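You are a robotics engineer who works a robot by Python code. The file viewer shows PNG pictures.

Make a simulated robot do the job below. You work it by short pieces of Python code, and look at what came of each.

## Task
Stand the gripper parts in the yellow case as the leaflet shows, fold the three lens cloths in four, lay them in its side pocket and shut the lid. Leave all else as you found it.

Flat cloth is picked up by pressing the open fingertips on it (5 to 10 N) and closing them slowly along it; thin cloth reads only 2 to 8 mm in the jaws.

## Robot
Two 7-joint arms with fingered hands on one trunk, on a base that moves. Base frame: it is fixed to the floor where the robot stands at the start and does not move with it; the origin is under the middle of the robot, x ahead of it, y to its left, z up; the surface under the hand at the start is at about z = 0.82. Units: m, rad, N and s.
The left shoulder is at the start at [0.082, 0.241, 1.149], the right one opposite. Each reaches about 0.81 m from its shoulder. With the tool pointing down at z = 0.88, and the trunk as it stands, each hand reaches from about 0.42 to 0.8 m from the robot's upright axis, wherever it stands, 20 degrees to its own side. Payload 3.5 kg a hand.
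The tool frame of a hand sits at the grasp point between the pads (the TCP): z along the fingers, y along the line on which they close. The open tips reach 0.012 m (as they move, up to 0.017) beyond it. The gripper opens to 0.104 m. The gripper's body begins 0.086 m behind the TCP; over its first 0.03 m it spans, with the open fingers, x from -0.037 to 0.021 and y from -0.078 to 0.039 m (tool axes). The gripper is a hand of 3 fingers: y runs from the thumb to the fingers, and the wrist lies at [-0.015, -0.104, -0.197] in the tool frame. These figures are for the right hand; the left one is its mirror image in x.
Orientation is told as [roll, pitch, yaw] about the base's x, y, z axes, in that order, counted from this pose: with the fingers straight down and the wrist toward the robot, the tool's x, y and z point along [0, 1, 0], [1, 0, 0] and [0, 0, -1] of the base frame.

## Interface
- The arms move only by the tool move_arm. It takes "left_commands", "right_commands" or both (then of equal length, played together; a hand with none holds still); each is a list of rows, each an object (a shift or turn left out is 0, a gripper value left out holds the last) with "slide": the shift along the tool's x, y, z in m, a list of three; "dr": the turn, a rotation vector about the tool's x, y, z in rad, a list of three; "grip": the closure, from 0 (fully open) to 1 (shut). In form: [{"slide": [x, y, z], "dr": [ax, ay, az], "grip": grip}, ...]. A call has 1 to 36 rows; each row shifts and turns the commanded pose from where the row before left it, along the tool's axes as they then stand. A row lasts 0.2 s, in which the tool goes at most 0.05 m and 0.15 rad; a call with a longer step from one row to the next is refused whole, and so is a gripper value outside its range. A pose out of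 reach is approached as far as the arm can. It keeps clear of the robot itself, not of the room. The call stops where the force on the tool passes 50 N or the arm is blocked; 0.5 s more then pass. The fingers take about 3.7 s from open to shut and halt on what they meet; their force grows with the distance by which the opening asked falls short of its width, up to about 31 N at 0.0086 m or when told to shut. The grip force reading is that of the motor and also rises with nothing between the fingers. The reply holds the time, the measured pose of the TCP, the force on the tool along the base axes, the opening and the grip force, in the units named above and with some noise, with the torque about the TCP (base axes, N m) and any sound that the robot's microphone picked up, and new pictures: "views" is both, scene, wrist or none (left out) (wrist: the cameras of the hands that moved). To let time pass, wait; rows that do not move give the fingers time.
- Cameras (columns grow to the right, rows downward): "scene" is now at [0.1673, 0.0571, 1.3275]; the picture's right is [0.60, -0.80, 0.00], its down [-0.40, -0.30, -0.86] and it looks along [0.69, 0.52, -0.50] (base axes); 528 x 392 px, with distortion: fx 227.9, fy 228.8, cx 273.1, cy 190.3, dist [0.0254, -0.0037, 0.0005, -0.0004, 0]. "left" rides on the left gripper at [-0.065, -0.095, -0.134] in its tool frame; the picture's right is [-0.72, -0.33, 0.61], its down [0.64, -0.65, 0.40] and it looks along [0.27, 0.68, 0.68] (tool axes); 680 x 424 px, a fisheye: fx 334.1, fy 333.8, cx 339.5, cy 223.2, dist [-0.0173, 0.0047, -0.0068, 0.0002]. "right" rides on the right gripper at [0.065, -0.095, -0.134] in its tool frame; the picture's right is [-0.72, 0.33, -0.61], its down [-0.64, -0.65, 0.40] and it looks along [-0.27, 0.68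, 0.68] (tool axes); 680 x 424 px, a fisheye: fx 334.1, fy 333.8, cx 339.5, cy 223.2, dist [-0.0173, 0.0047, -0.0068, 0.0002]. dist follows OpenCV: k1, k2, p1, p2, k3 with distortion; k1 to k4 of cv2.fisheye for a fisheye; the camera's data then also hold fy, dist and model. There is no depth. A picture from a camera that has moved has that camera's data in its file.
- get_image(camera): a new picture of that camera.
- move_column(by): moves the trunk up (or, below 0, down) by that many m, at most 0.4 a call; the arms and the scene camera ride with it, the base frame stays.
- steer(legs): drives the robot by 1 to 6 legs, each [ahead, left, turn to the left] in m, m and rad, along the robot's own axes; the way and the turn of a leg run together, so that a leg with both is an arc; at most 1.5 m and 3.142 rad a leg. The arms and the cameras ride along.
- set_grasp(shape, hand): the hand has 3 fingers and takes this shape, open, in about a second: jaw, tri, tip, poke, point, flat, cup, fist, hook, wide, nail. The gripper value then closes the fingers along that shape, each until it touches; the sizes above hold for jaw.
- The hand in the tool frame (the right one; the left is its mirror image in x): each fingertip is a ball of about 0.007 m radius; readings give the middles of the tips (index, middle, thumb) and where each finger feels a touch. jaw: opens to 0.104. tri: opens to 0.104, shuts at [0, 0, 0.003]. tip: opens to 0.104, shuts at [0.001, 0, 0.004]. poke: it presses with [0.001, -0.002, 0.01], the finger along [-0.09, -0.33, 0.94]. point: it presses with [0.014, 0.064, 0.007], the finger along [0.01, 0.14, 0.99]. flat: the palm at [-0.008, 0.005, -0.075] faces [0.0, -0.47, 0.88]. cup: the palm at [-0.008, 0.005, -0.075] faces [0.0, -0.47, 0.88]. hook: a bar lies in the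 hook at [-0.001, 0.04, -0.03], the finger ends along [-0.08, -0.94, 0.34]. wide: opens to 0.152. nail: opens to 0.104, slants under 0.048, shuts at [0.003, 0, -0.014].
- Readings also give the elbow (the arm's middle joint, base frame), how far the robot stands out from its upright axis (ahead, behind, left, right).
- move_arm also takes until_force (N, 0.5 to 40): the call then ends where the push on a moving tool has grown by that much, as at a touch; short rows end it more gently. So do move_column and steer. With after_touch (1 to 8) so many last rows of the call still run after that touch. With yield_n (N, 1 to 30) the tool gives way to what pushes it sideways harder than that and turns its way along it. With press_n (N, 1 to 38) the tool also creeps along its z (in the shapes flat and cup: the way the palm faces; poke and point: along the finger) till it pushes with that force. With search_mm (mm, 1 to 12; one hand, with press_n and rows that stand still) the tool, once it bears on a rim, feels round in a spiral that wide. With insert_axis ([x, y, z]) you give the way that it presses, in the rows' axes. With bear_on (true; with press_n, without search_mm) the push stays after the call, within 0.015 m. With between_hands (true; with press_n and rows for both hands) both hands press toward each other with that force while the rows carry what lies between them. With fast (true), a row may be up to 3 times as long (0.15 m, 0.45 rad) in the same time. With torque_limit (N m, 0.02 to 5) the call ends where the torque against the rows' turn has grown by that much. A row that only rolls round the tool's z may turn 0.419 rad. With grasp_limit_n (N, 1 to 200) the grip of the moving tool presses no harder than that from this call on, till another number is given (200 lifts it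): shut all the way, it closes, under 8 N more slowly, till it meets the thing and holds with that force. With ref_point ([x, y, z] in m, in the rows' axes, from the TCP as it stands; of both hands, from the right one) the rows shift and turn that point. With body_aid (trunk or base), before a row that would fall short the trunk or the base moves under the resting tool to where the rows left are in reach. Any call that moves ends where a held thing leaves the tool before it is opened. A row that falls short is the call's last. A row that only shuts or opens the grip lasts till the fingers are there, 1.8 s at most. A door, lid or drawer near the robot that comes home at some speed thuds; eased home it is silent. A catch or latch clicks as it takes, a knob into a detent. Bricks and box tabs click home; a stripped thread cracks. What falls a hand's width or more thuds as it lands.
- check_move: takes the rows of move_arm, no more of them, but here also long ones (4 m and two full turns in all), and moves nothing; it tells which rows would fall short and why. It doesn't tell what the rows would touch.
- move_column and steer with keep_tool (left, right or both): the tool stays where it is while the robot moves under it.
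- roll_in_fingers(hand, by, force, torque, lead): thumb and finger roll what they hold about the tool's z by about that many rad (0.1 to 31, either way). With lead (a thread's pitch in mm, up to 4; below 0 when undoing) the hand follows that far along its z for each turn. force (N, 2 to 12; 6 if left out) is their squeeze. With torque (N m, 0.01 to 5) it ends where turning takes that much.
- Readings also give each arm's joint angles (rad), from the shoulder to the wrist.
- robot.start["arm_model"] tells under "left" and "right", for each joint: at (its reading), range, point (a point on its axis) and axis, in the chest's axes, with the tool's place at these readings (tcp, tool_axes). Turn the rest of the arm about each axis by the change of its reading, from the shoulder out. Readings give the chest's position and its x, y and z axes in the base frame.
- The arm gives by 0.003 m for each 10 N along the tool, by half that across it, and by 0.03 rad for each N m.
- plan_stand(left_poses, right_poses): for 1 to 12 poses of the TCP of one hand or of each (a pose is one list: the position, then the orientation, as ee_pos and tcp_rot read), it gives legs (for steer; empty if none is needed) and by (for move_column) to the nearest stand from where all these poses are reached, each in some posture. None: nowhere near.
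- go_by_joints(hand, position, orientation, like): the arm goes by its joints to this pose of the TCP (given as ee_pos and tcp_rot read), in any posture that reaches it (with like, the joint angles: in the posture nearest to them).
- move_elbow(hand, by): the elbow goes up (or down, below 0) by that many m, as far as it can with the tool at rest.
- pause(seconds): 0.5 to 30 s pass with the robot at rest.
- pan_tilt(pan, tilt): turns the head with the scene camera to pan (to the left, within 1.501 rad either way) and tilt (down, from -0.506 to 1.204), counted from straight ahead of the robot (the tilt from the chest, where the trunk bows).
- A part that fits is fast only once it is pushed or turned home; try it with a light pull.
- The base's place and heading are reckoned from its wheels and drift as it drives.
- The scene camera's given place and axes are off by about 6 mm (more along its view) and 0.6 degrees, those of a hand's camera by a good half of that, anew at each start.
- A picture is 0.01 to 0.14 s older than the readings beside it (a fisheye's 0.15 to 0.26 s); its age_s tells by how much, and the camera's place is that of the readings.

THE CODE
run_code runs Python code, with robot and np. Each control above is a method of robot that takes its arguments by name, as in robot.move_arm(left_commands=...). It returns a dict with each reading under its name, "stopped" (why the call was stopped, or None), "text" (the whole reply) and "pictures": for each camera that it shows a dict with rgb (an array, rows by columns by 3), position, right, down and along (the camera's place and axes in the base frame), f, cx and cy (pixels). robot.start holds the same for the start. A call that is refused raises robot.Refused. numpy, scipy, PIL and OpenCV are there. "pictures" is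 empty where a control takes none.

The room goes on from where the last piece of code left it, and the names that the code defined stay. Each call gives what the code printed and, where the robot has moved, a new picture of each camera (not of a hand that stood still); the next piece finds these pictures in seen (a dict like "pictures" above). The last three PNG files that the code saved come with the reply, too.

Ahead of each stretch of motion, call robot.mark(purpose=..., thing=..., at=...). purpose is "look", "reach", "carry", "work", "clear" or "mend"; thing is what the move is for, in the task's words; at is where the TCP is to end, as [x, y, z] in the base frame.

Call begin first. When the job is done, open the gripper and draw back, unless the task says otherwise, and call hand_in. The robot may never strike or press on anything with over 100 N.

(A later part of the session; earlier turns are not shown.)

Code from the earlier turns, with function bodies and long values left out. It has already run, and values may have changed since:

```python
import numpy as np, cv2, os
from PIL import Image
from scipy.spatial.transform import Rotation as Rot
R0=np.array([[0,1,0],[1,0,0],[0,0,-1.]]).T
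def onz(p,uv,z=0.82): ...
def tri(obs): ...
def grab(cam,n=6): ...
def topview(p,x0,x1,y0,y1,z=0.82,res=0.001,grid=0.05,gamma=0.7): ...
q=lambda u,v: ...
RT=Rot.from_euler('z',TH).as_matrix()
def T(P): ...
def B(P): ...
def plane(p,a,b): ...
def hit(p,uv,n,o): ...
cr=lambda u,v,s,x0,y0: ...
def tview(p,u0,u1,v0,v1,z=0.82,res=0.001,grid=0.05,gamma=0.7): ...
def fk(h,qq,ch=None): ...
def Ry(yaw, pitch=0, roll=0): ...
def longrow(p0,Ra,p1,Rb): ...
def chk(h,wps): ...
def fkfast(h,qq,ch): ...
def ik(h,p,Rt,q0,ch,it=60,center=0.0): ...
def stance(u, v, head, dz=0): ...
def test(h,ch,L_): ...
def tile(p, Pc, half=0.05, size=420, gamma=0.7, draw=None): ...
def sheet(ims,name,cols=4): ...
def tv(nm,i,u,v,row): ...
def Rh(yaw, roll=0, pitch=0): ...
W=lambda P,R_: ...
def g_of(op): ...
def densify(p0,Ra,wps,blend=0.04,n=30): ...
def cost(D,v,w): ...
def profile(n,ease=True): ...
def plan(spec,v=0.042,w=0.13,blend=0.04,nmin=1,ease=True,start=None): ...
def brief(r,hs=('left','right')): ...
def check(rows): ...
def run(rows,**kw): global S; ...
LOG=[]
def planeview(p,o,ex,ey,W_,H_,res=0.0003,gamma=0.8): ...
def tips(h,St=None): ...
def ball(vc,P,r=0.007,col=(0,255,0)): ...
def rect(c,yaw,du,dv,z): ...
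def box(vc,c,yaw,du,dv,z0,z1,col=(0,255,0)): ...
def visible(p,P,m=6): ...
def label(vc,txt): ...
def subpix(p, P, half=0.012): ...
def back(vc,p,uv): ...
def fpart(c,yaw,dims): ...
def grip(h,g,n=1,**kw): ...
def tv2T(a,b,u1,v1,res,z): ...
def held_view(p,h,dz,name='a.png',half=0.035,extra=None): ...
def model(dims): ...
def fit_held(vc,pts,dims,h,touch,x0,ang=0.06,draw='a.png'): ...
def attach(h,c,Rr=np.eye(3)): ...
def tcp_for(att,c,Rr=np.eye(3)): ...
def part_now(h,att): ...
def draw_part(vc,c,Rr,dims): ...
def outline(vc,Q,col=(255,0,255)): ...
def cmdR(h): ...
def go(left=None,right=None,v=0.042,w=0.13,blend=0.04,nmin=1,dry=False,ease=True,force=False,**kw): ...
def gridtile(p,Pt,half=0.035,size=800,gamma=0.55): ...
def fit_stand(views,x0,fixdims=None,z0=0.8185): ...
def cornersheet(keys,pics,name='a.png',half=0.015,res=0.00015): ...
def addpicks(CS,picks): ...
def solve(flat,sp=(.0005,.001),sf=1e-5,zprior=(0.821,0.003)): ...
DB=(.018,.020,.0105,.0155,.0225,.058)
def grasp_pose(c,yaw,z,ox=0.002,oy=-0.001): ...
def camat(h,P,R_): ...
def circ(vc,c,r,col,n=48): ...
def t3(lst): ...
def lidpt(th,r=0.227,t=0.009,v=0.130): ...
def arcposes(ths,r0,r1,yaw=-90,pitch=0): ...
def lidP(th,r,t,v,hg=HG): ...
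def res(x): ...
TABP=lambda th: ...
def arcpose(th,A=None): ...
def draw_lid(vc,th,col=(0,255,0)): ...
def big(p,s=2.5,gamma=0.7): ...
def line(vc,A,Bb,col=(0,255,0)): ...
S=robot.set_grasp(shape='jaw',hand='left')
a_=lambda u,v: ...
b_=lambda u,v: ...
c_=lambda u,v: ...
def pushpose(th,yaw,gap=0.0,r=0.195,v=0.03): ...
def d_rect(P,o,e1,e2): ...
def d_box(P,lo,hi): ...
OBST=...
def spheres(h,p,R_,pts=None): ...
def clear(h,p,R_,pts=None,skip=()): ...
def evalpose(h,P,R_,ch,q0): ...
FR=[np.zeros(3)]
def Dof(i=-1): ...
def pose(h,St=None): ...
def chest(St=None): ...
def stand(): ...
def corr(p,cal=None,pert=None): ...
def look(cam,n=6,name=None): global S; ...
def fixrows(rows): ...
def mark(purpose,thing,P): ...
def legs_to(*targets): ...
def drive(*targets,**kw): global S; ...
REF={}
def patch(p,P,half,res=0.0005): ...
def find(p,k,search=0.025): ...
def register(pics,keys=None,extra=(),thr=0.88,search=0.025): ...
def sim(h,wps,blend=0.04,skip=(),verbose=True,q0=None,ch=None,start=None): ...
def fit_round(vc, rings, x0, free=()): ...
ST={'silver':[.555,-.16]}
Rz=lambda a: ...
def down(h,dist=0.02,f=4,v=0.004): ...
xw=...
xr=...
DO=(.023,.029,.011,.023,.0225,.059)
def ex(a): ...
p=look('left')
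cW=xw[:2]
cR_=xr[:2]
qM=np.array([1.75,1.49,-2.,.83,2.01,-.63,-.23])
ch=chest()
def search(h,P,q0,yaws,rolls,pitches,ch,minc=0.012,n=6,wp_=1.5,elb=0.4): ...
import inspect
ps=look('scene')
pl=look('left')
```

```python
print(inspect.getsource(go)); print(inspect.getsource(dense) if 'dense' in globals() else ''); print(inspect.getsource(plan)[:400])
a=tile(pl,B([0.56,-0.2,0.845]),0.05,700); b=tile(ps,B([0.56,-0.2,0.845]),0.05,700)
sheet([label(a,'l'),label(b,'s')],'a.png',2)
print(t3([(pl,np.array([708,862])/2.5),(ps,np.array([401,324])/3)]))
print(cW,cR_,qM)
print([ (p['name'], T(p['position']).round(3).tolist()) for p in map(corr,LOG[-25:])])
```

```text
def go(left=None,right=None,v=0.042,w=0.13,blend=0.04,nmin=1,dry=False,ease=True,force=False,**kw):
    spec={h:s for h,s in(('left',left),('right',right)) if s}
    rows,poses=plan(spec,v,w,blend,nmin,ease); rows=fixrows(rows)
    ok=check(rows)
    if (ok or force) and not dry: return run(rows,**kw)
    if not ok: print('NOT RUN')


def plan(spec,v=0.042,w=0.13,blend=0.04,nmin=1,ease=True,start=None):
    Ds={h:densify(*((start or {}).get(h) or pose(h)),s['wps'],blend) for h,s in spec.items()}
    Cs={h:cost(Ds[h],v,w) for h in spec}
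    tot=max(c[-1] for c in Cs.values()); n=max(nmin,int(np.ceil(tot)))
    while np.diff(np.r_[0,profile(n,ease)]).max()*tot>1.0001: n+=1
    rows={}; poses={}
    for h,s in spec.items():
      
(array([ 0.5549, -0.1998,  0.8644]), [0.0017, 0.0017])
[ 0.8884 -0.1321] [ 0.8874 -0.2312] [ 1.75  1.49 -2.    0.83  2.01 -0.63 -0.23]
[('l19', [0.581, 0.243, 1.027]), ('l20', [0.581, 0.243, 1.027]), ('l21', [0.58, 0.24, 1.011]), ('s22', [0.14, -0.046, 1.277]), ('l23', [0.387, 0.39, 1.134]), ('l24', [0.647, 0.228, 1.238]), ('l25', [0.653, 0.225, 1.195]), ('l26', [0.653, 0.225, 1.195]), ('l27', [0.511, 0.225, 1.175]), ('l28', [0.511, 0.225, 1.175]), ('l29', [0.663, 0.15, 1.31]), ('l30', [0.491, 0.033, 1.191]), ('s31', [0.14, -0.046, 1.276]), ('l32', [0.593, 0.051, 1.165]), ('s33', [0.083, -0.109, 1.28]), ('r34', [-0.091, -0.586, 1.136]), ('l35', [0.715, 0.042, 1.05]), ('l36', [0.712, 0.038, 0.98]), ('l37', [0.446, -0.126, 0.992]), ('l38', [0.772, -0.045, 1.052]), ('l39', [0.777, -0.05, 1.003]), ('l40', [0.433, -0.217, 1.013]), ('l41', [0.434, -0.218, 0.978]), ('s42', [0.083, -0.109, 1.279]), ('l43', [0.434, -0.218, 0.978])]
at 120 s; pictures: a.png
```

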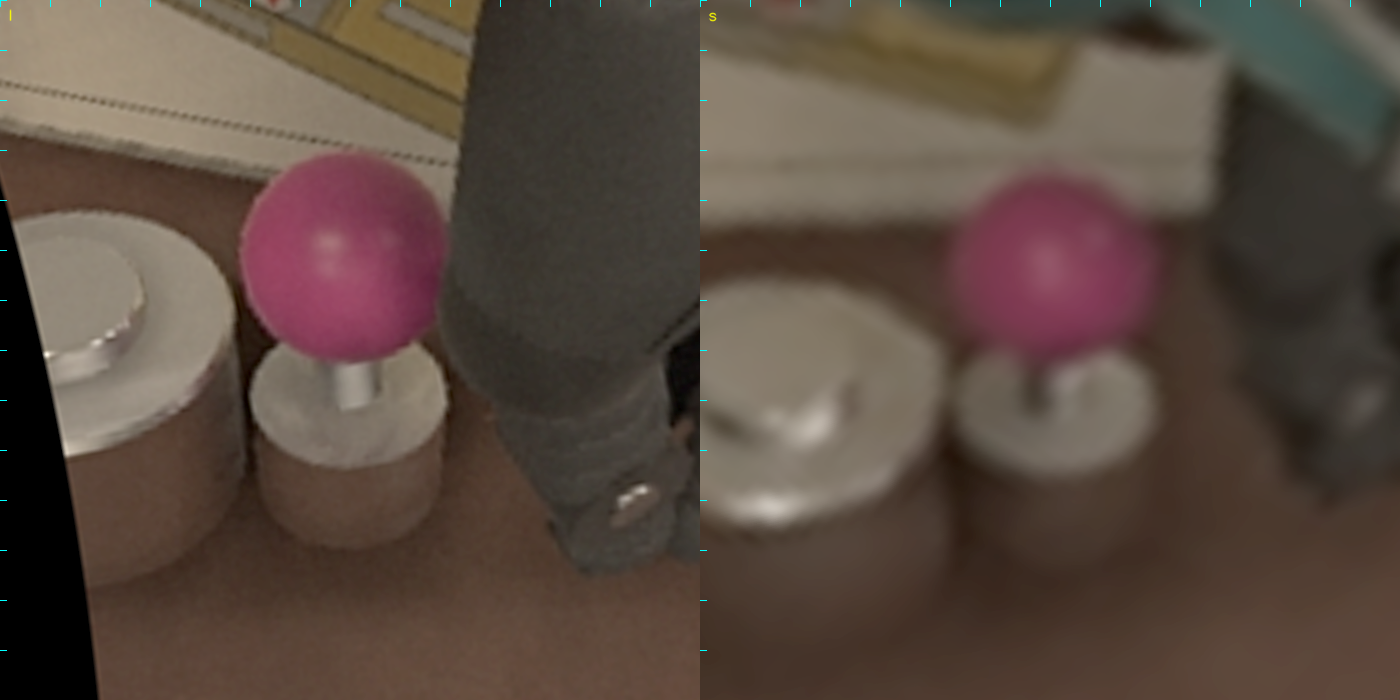

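```python
ST['mag']=np.array([0.555,-0.200])
L={p['name']:p for p in LOG}
sheet([big(corr(L['l38']),1.45),big(corr(L['l39']),1.45),big(corr(L['l32']),1.45),big(corr(L['l35']),1.45)],'a.png',2)
for n in('l38','l39'):
    p_,R_=L[n]['tool']; print(n,T(p_).round(4),np.degrees(Rot.from_matrix(RT.T@R_@R0.T).as_euler('xyz')).round(1))
q0=S['left_joint angles']
for Rg in[(-70,15,0),(-50,0,-5),(-50,0,-10),(-60,0,0),(-50,0,0),(-45,0,-10),(-70,0,0),(-80,0,0)]:
    print(Rg,evalpose('left',[cW[0],cW[1],0.853],Rh(*Rg),chest(),qM))
```

```text
l38 [ 0.8853 -0.0518  0.9175] [ -0.1  -0.1 -35.3]
l39 [ 0.8903 -0.0564  0.8676] [ -0.1   0.  -34.9]
(-70, 15, 0) (array([ 1.5771,  1.2827, -1.8903,  0.6492,  2.3719, -0.6506, -1.1023]), np.float64(2.237726045655905e-16), np.float64(0.49040424579626185), (0.031, 'cam', 'leaflet'))
(-50, 0, -5) (array([ 1.5437,  1.2881, -1.9055,  0.6081,  2.5136, -0.6201, -0.7909]), np.float64(4.265634055169823e-07), np.float64(0.3487435461790196), (0.018, 'cam', 'leaflet'))
(-50, 0, -10) (array([ 1.4647,  1.3652, -1.8038,  0.7385,  2.5534, -0.501 , -0.8504]), np.float64(1.8920809752463285e-05), np.float64(0.30891877370016996), (0.023, 'cam', 'leaflet'))
(-60, 0, 0) (array([ 1.3991,  1.0264, -1.6928,  0.0349,  2.5839, -1.0245, -1.1284]), np.float64(0.014904344153446011), np.float64(0.0), (0.028, 'palm', 'wall'))
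(-50, 0, 0) (array([ 1.5144,  1.1577, -1.8963,  0.3592,  2.5136, -0.7922, -0.8029]), np.float64(4.0237296562115124e-05), np.float64(0.32429581020220555), (0.014, 'cam', 'leaflet'))
(-45, 0, -10) (array([ 1.5825,  1.3938, -1.9423,  0.84  ,  2.3944, -0.4005, -0.6092]), np.float64(3.433175098891678e-16), np.float64(0.4679490065497496), (0.011, 'cam', 'leaflet'))
(-70, 0, 0) (array([ 1.3881,  1.0392, -1.6854,  0.0349,  2.6473, -1.1215, -1.306 ]), np.float64(0.03045546915314982), np.float64(0.0), (0.03, 'palm', 'wall'))
(-80, 0, 0) (array([ 1.3871,  1.0562, -1.763 ,  0.0569,  2.7661, -1.2063, -1.4699]), np.float64(0.04628426764489111), np.float64(0.021962896013229705), (0.018, 'wrist', 'wall'))
at 120 s; pictures: a.png
```

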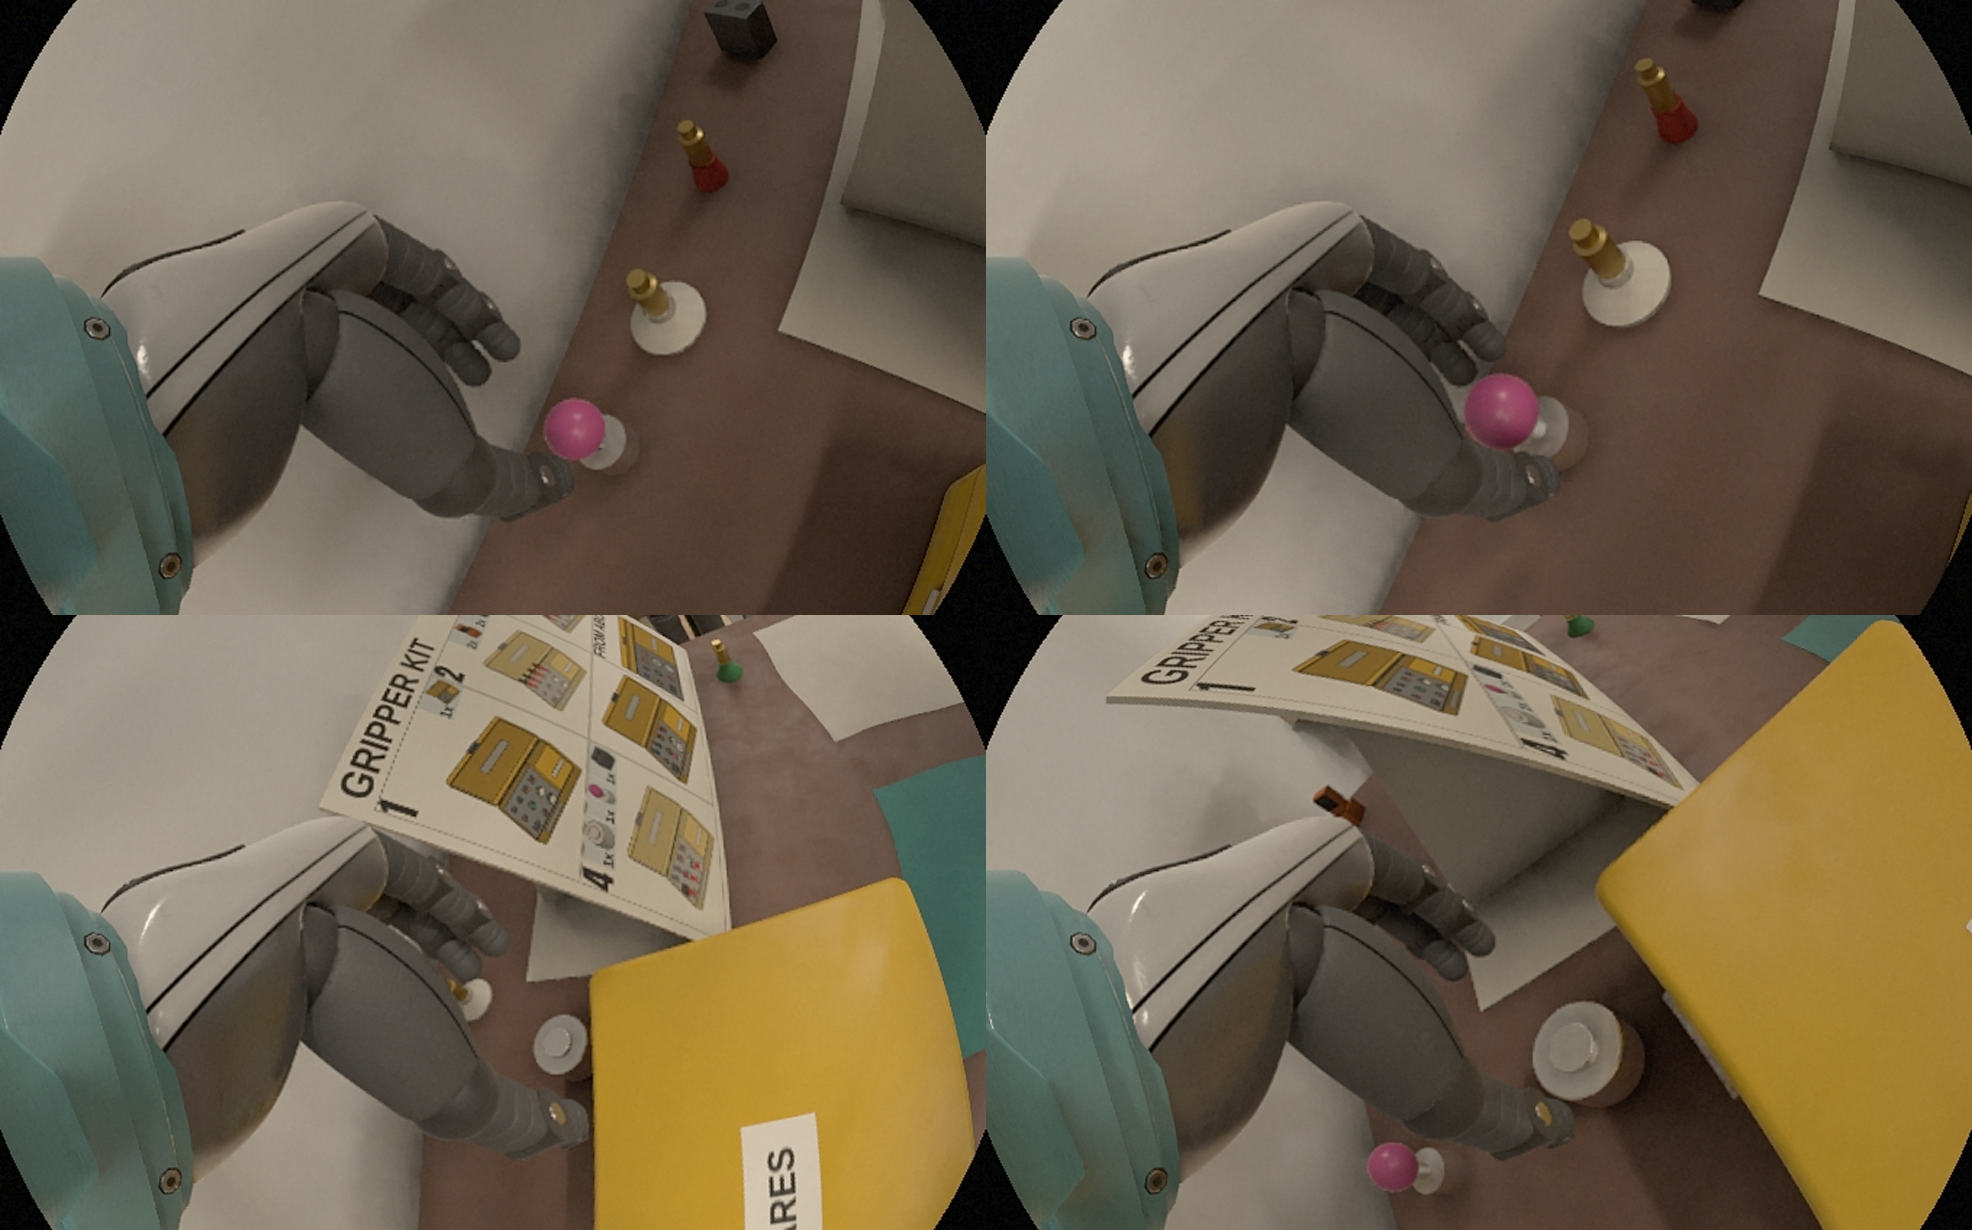

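```python
p0,Rn=pose('left'); P0=T(p0)
for Rg in[(-55,5,-8),(-55,0,-10),(-60,8,-5),(-60,10,-5),(-55,5,-5)]:
    print(Rg,[evalpose('left',[cW[0],cW[1],z],Rh(*Rg),chest(),qM)[1:] for z in(0.851,0.895)])
RgW=Rh(-55,5,-8)
wpsW=[W([P0[0],P0[1],0.91],Rn),W([0.57,-0.15,0.97],Rh(-42)),W([0.68,-0.03,0.985],Rh(-40)),W([0.83,-0.03,0.96],Rh(-45,0,-5)),W([cW[0]-0.004,cW[1]+0.005,0.915],RgW),W([cW[0],cW[1],0.892],RgW)]
sim('left',wpsW); go(left=dict(wps=wpsW,grip=g_of(0.04),gfrom=0.25),dry=True)
```

```text
(-55, 5, -8) [(np.float64(2.482534153247273e-16), np.float64(0.3537794247012731), (0.023, 'cam', 'leaflet')), (np.float64(2.237726045655905e-16), np.float64(0.6293386813271011), (0.016, 'cam', 'leaflet'))]
(-55, 0, -10) [(np.float64(3.1623464817210504e-05), np.float64(0.25795625085032503), (0.035, 'cam', 'leaflet')), (np.float64(2.7755575615628914e-17), np.float64(0.3632510875797248), (0.028, 'cam', 'leaflet'))]
(-60, 8, -5) [(np.float64(3.1401849173675503e-16), np.float64(0.3900533531277488), (0.025, 'cam', 'leaflet')), (np.float64(3.554447978966673e-16), np.float64(0.6344828288332254), (0.019, 'cam', 'leaflet'))]
(-60, 10, -5) [(np.float64(4.002966042486721e-16), np.float64(0.4754587395190968), (0.022, 'cam', 'leaflet')), (np.float64(2.8441001681421824e-16), np.float64(0.6425732047436712), (0.015, 'cam', 'leaflet'))]
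(-55, 5, -5) [(np.float64(1.7772239894833365e-16), np.float64(0.4086113392298847), (0.019, 'cam', 'leaflet')), (np.float64(1.1443916996305594e-16), np.float64(0.6476506881548287), (0.011, 'cam', 'leaflet'))]
sim err 0.000 mg 0.11 [ 1.91  1.4  -2.2   0.83  2.38 -0.55 -0.76] {'leaflet': (0.016, 'cam', [0.89, -0.13, 0.89]), 'wall': (0.04, 'finger', [0.89, -0.13, 0.89]), 'table': (0.04, 'finger', [0.54, -0.24, 0.85])}
check(16 rows): every row is in reach
at 120 s; pictures: scene
```

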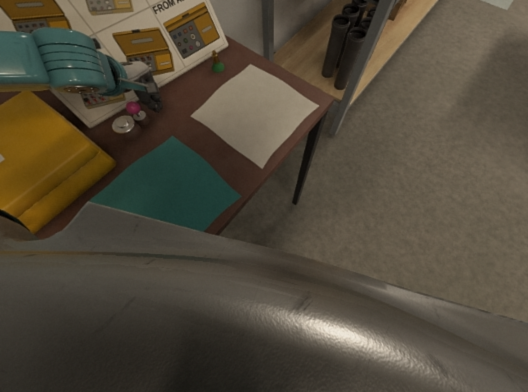

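```python
RgW=Rh(-55,2,-10)
wpsW=[W([P0[0],P0[1],0.91],Rn),W([0.57,-0.15,0.97],Rh(-42)),W([0.68,-0.03,0.985],Rh(-40)),W([0.83,-0.03,0.96],Rh(-45,0,-5)),W([cW[0]-0.004,cW[1]+0.005,0.915],RgW),W([cW[0],cW[1],0.890],RgW)]
sim('left',wpsW)
mark('reach','white suction cup',[cW[0],cW[1],0.853])
go(left=dict(wps=wpsW,grip=g_of(0.04),gfrom=0.25))
pl=look('left')
a=tile(pl,B([cW[0],cW[1],0.85]),0.05,800)
sheet([label(a,'l')],'a.png',1); Image.fromarray(big(pl,2)['rgb']).save('b.png')
```

```text
sim err 0.000 mg 0.11 [ 1.85  1.39 -2.17  0.77  2.58 -0.57 -0.91] {'leaflet': (0.025, 'cam', [0.89, -0.13, 0.89]), 'wall': (0.038, 'palm', [0.89, -0.13, 0.89]), 'table': (0.04, 'finger', [0.54, -0.24, 0.85])}
check(16 rows): every row is in reach
t 123.3 stopped: None
left T [ 0.8887 -0.1319  0.8907] rpy [  2.  -10.  -54.9] F [0.9, 0.1, 0.5] op 0.0397 gf 0.1 q [ 1.82  1.39 -2.14  0.77  2.56 -0.57 -0.9 ]
  > left joints allow a turn about the tool's z of: [0.175, 0.0]
at 124 s; pictures: scene, left, a.png, b.png
```

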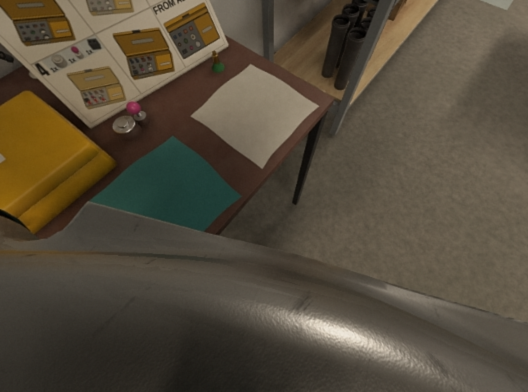

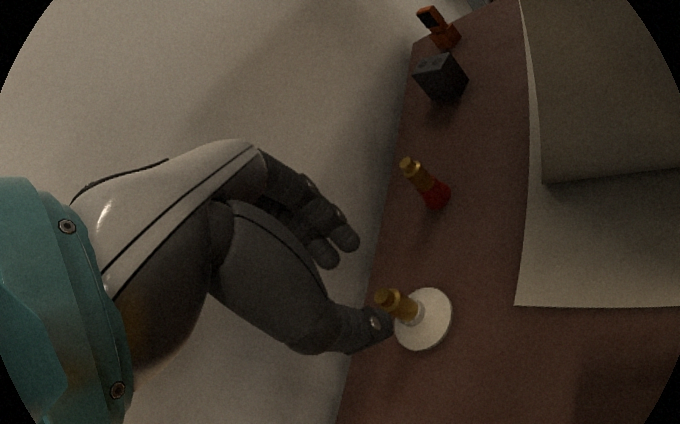

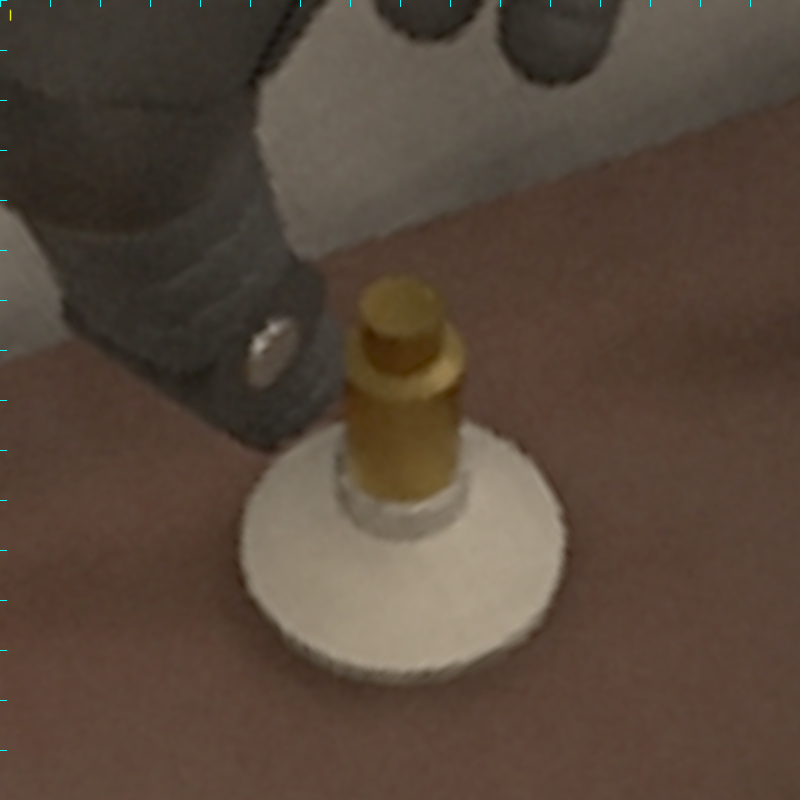

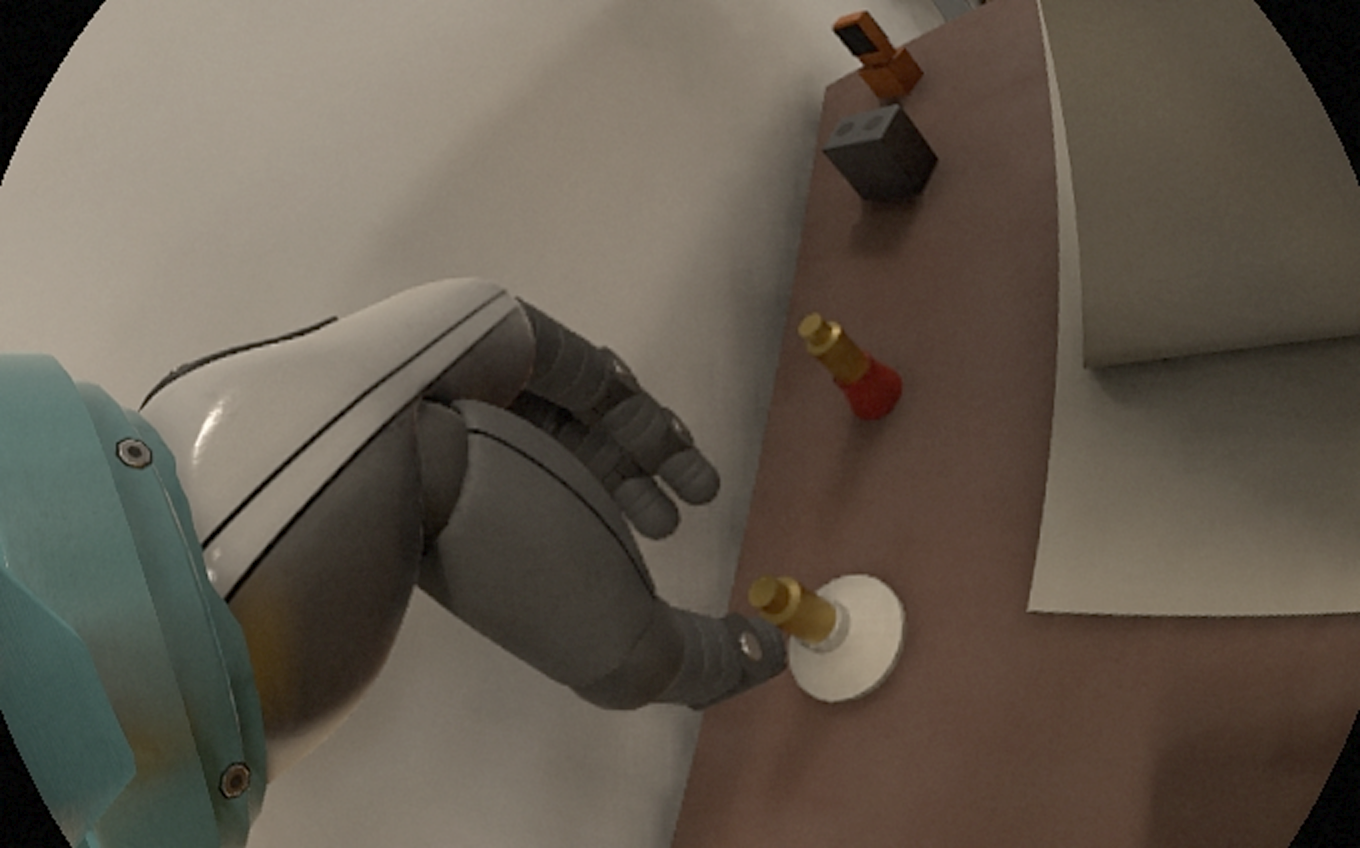

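```python
pW=pl
print(T(onz(a,[401,308],0.8675)))
fit_round(a,[(0.022,0.822,[(241,540),(566,542),(403,672),(290,638),(520,638)]),(0,0.8675,[(401,308)])],cW,free=[('r',0),('z',1)])
l39=corr(L['l39']); l38=corr(L['l38'])
ts=[label(tile(p,B([c[0],c[1],0.845]),0.04,480),n) for c,n in((cR_,'red'),((0.879,-0.371),'black'),((0.88,-0.48),'orange')) for p in(pW,l38)]
sheet(ts,'a.png',2)
print(S['left_fingertips'])
```

```text
[ 0.8873 -0.1317  0.8675]
[ 0.8881 -0.1325  0.0224  0.8664] res mm [-0.1 -0.  -0.3  0.1  0.4  0.1  0.3]
[[-0.0061, 0.0277, 0.0042], [0.011, 0.0268, 0.0037], [0.0, -0.0271, 0.0027]]
at 124 s; pictures: a.png
```

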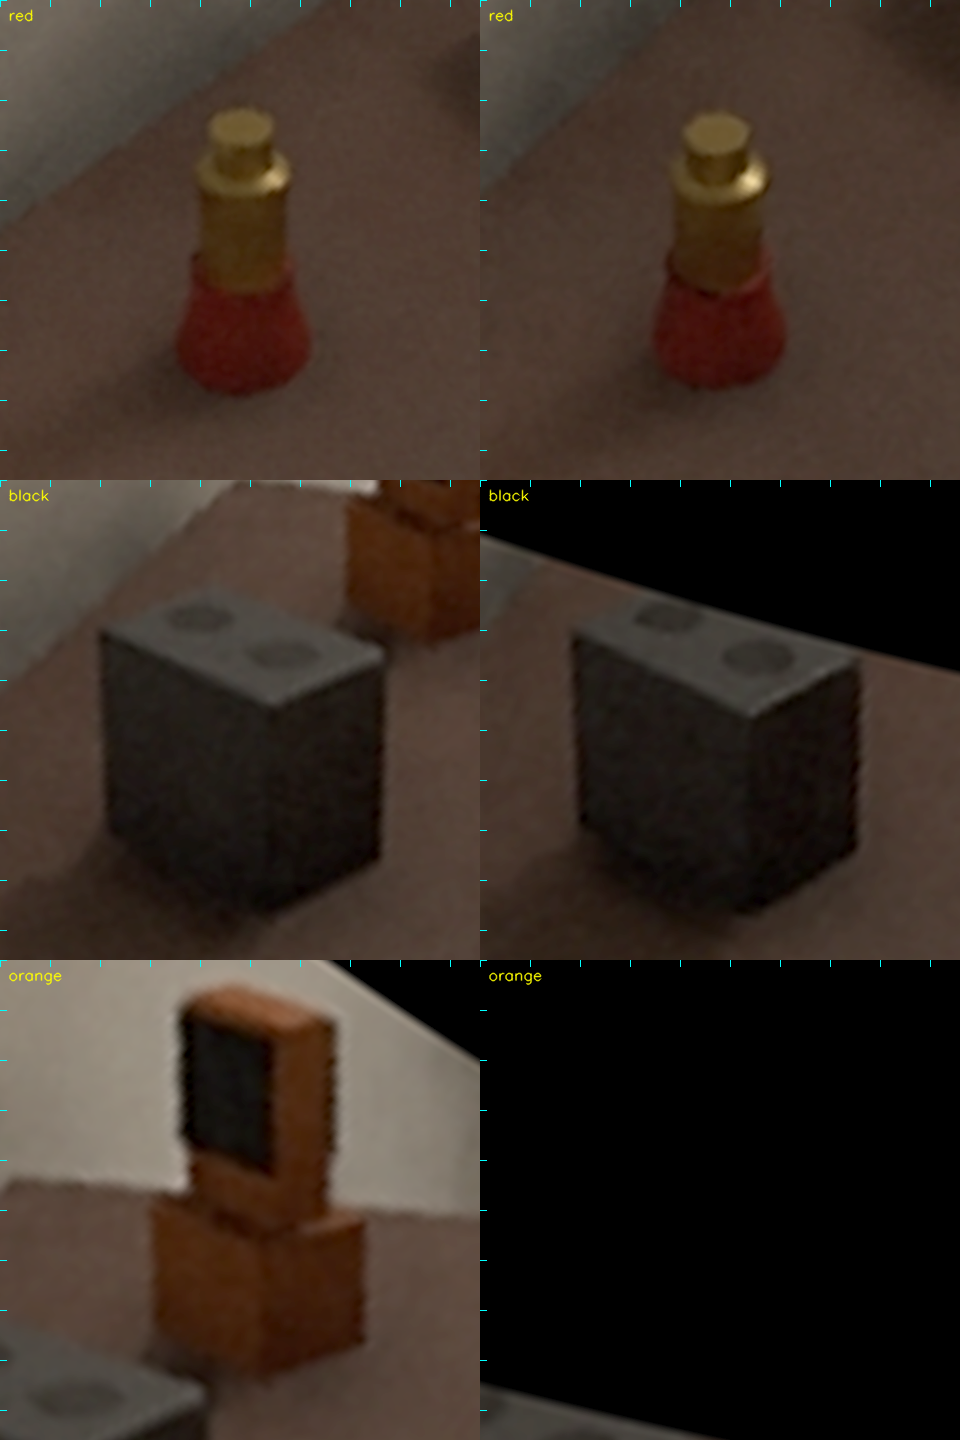

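```python
cW=np.array([0.8879,-0.1321])
def gp(c,z,R_,off=(0.002,0.0005,0.0035)): return (B([c[0],c[1],z])-R_@np.array(off),R_)
G=gp(cW,0.8495,RgW); print(T(G[0]))
r=go(left=dict(wps=[G]),v=0.02,blend=0.005)
if r and not r['stopped']:
    grip('left',1.0,grasp_limit_n=8); print(S['text'])
    pl=look('left'); held_view(pl,'left',0.005,half=0.045)
```

```text
[ 0.8855 -0.1324  0.8528]
check(2 rows): every row is in reach
t 124.6 stopped: None
left T [ 0.8856 -0.1315  0.8523] rpy [  2.   -9.9 -54.9] F [0.7, -0.2, 0.6] op 0.0397 gf 0.1 q [ 1.52  1.36 -1.91  0.72  2.69 -0.53 -1.02]
  > left joints allow a turn about the tool's z of: [0.175, 0.0]
t 126.7 stopped: None
left T [ 0.8855 -0.1317  0.8525] rpy [  2.   -9.9 -54.9] F [1.2, -0.5, 1.2] op 0.0063 gf 8.0 q [ 1.53  1.36 -1.91  0.72  2.68 -0.53 -1.02]
  > left_mean force: [0.96, -0.23, 1.02]
  > left_touch: [[-0.0039, 0.0073, 0.0025], [0.0066, 0.0056, 0.0031], [0.0001, -0.0066, 0.0047]]
  > right_mean force: [-0.36, 0.41, -0.14]
  > left joints allow a turn about the tool's z of: [0.175, 0.0]
time_s: 126.7
left_ee_pos: [0.8685, 0.2132, 0.8525]
left_tcp_rot: [0.035, -0.173, -0.571]
left_ft_force: [1.2, -0.5, 1.2]
left_mean force: [0.96, -0.23, 1.02]
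left_moment: [0.1, 0.2, -0.04]
left_opening: 0.0063
left_grasp_force: 8.0
left_shape: jaw
left_fingertips: [[-0.0073, 0.0109, 0.0037], [0.0111, 0.0074, 0.0038], [-0.0002, -0.0108, 0.0031]]
left_touch: [[-0.0039, 0.0073, 0.0025], [0.0066, 0.0056, 0.0031], [0.0001, -0.0066, 0.0047]]
left_joint angles: [1.527, 1.356, -1.913, 0.719, 2.684, -0.529, -1.016]
left_elbow: [0.495, 0.285, 1.125]
right_ee_pos: [0.1736, -0.6884, 1.0005]
right_tcp_rot: [0.0, 0.0, -0.641]
right_ft_force: [-0.3, 0.2, -0.3]
right_mean force: [-0.36, 0.41, -0.14]
right_moment: [-0.04, -0.04, -0.01]
right_opening: 0.0405
right_grasp_force: 0.1
right_shape: jaw
right_fingertips: [[0.0057, 0.0273, 0.004], [-0.0107, 0.0269, 0.004], [0.0008, -0.0281, 0.0036]]
right_joint angles: [1.805, 1.075, -1.515, 1.442, -1.716, 1.059, -2.875]
right_elbow: [-0.162, -0.502, 1.166]
left joints allow a turn about the tool's z of: [0.175, 0.0]
trunk travel left (down, up): [-0.25, 0.504]
robot x, y, heading: [0.0034, 0.0279, -0.775]
stands out: [0.68, 0.24, 0.78, 0.55]
chest position: [0.0484, -0.019, 1.1568]
chest axes: [[0.7042, -0.6893, -0.1703], [0.6995, 0.7146, 0.0], [0.1217, -0.1191, 0.9854]]
head pan, tilt: [0.251, 1.201]
at 127 s; pictures: scene, left, a.png
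```

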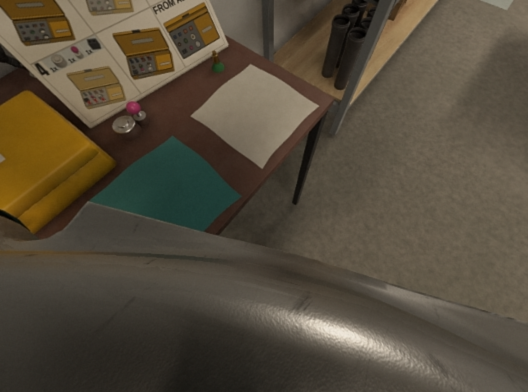

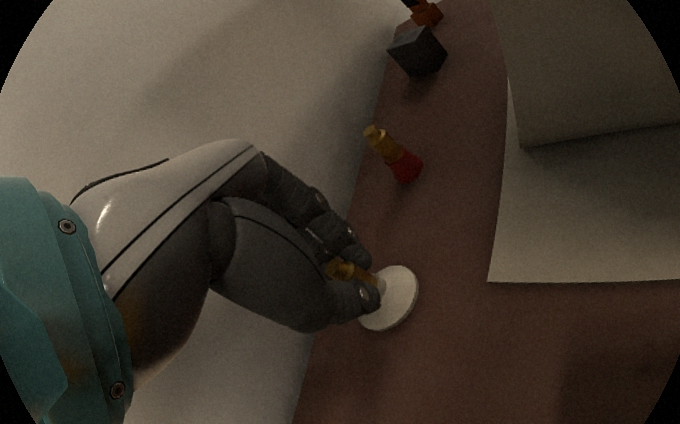

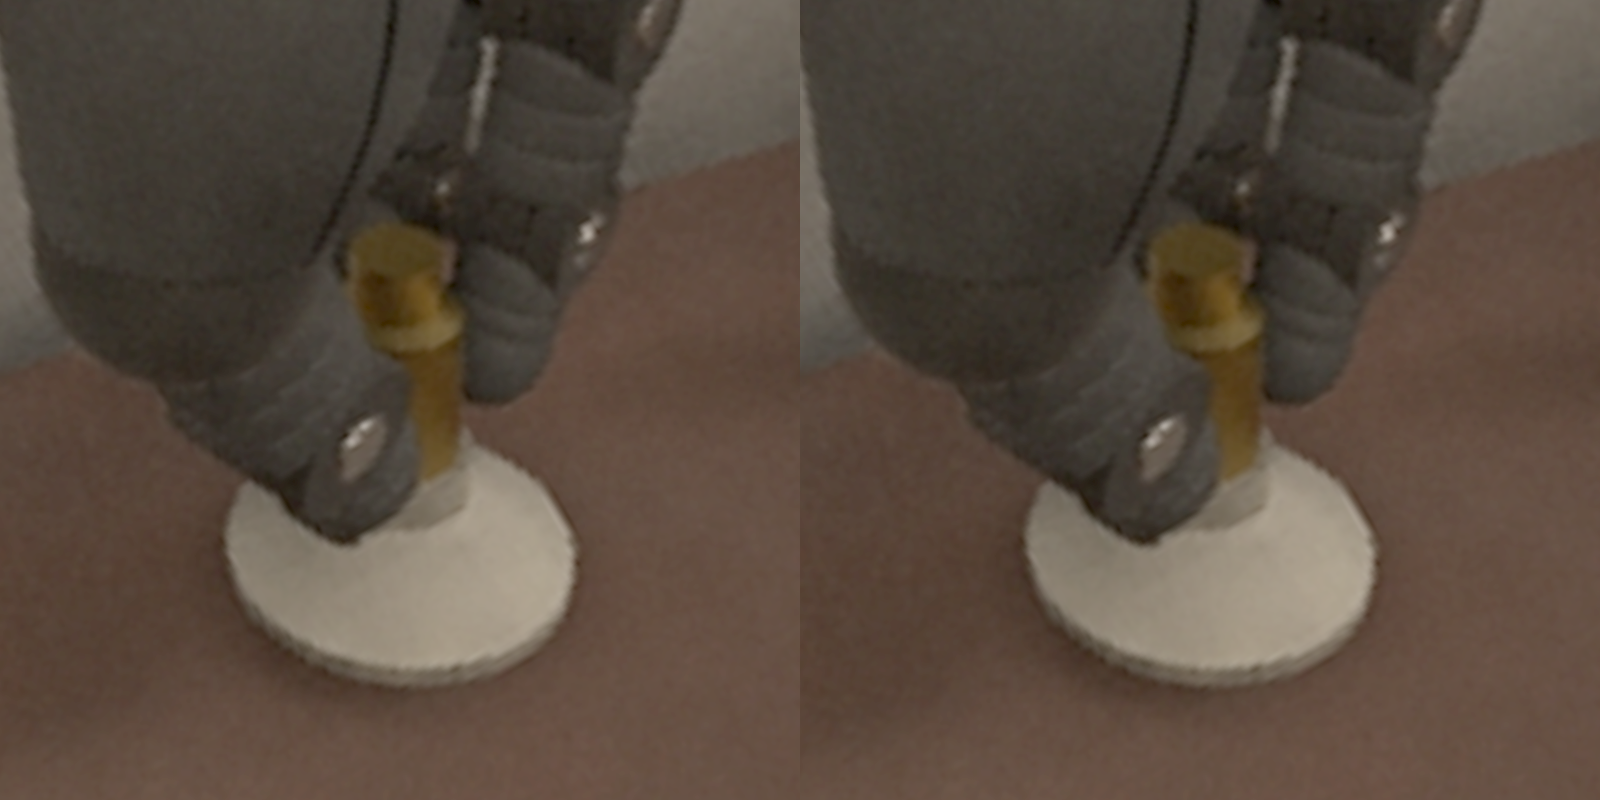

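```python
attW=attach('left',[cW[0],cW[1],0.82])
ST['white']=np.array([0.537,-0.272])
P0=T(pose('left')[0])
Gs=tcp_for(attW,[*ST['white'],0.826],Rz(10))
wps=[W([P0[0]-0.002,P0[1]+0.003,0.90],RgW),W([0.83,-0.03,0.96],Rh(-45,2,-10)),W([0.68,-0.03,0.985],Rh(-42,2,-10)),W([0.555,-0.16,0.965],Gs[1]),(Gs[0]+[0,0,0.07],Gs[1]),Gs]
sim('left',wps)
mark('carry','white suction cup',T(Gs[0])-[0,0,.006])
r=go(left=dict(wps=wps))
pl=look('left'); held_view(pl,'left',0.01,half=0.05); print(S['left_touch'])
```

```text
sim err 0.017 mg 0.00 [ 1.63  1.31 -1.91  2.27  0.38 -1.25  1.67] {'leaflet': (0.026, 'cam', [0.88, -0.13, 0.88]), 'wall': (0.041, 'palm', [0.89, -0.13, 0.86]), 'table': (0.041, 'thumb', [0.53, -0.27, 0.86])}
check(18 rows): left hand would fall short: row 12, 13 (row 12: joint 4 at its end (1 is at the shoulder); short by 0.011 m and 0.0 rad; another posture of the arm reaches the last pose; with body_aid the robot looks for a place from which the rows are in reach)
NOT RUN
[[-0.004, 0.0056, 0.0026], [0.0068, 0.0045, 0.0033], [0.0001, -0.0056, 0.0038]]
at 127 s; pictures: scene, a.png
```

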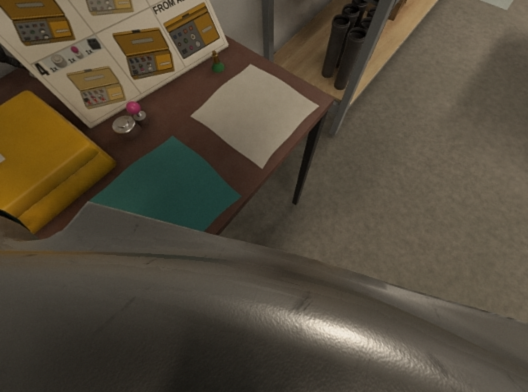

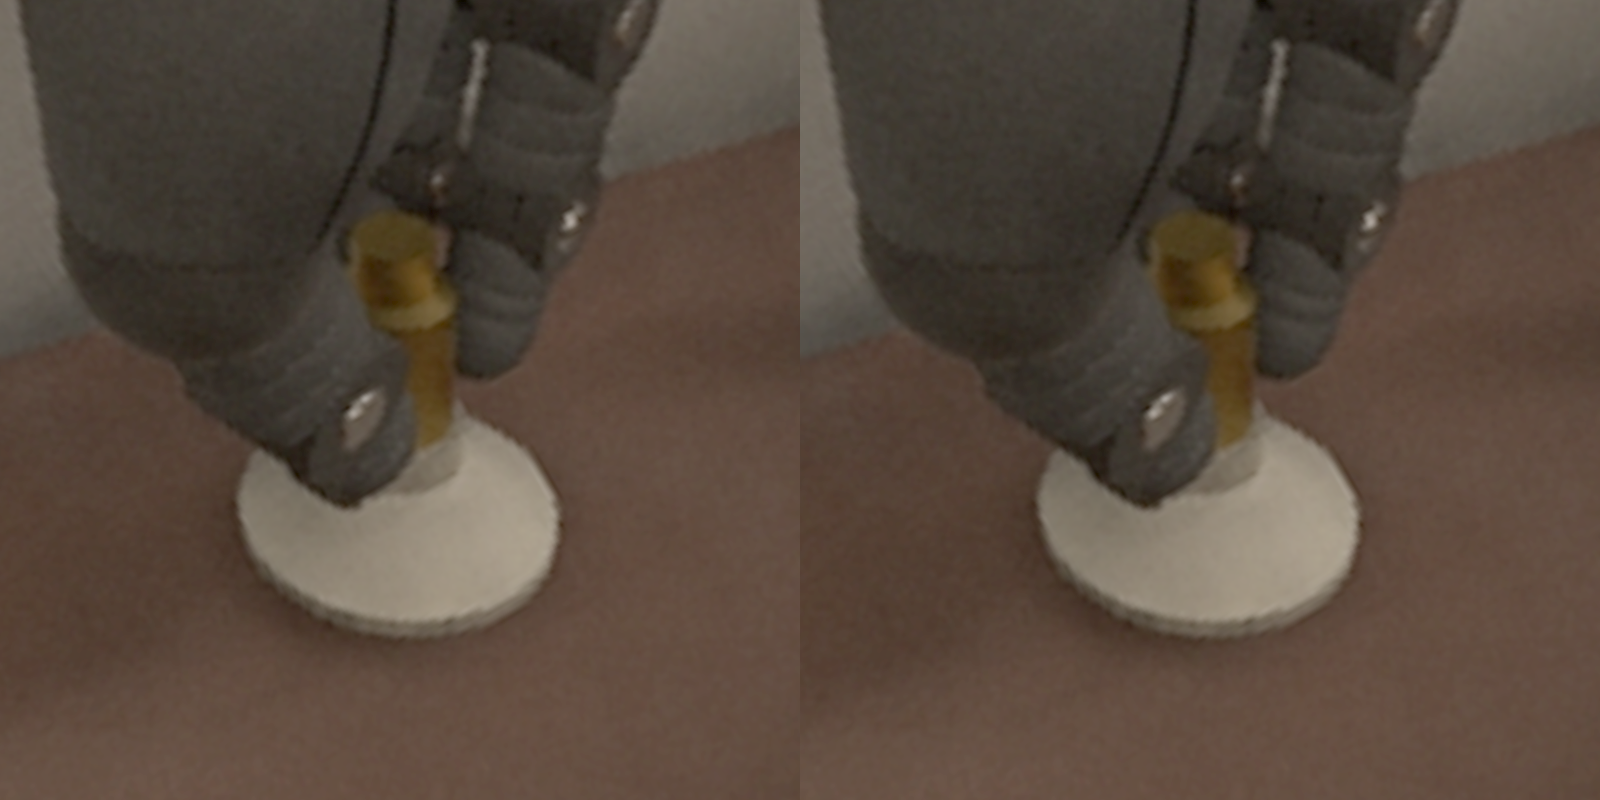

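```python
Gs=tcp_for(attW,[*ST['white'],0.826],Rz(-5))
wps=[W([P0[0]-0.002,P0[1]+0.003,0.90],RgW),W([0.83,-0.03,0.96],Rh(-50,2,-10)),W([0.68,-0.03,0.98],Rh(-55,2,-10)),W([0.565,-0.17,0.955],Rh(-62,2,-10)),(Gs[0]+[0,0,0.06],Gs[1]),Gs]
sim('left',wps)
r=go(left=dict(wps=wps))
if r:
    pl=look('left'); held_view(pl,'left',0.01,half=0.05); print(S['left_touch'])
```

```text
sim err 0.000 mg 0.09 [ 1.67  1.43 -1.96  2.25  0.38 -0.94  1.42] {'leaflet': (0.026, 'cam', [0.88, -0.13, 0.88]), 'wall': (0.041, 'palm', [0.89, -0.13, 0.86]), 'table': (0.041, 'thumb', [0.53, -0.27, 0.86])}
check(17 rows): every row is in reach
t 131.1 stopped: None
left T [ 0.5347 -0.2722  0.8587] rpy [  1.7 -10.  -60.3] F [0.6, -0.1, 0.2] op 0.0038 gf 7.8 q [ 1.47  1.44 -1.74  2.25  0.4  -0.94  1.37]
  > left_touch: [[-0.0036, 0.005, 0.0043], [0.0063, 0.0038, 0.0036], [-0.0005, -0.0065, 0.0031]]
  > left joints allow a turn about the tool's z of: [0.524, -1.92]
[[-0.0045, 0.0053, 0.0033], [0.0059, 0.0033, 0.0038], [-0.0005, -0.0057, 0.0043]]
at 132 s; pictures: scene, left, a.png
```

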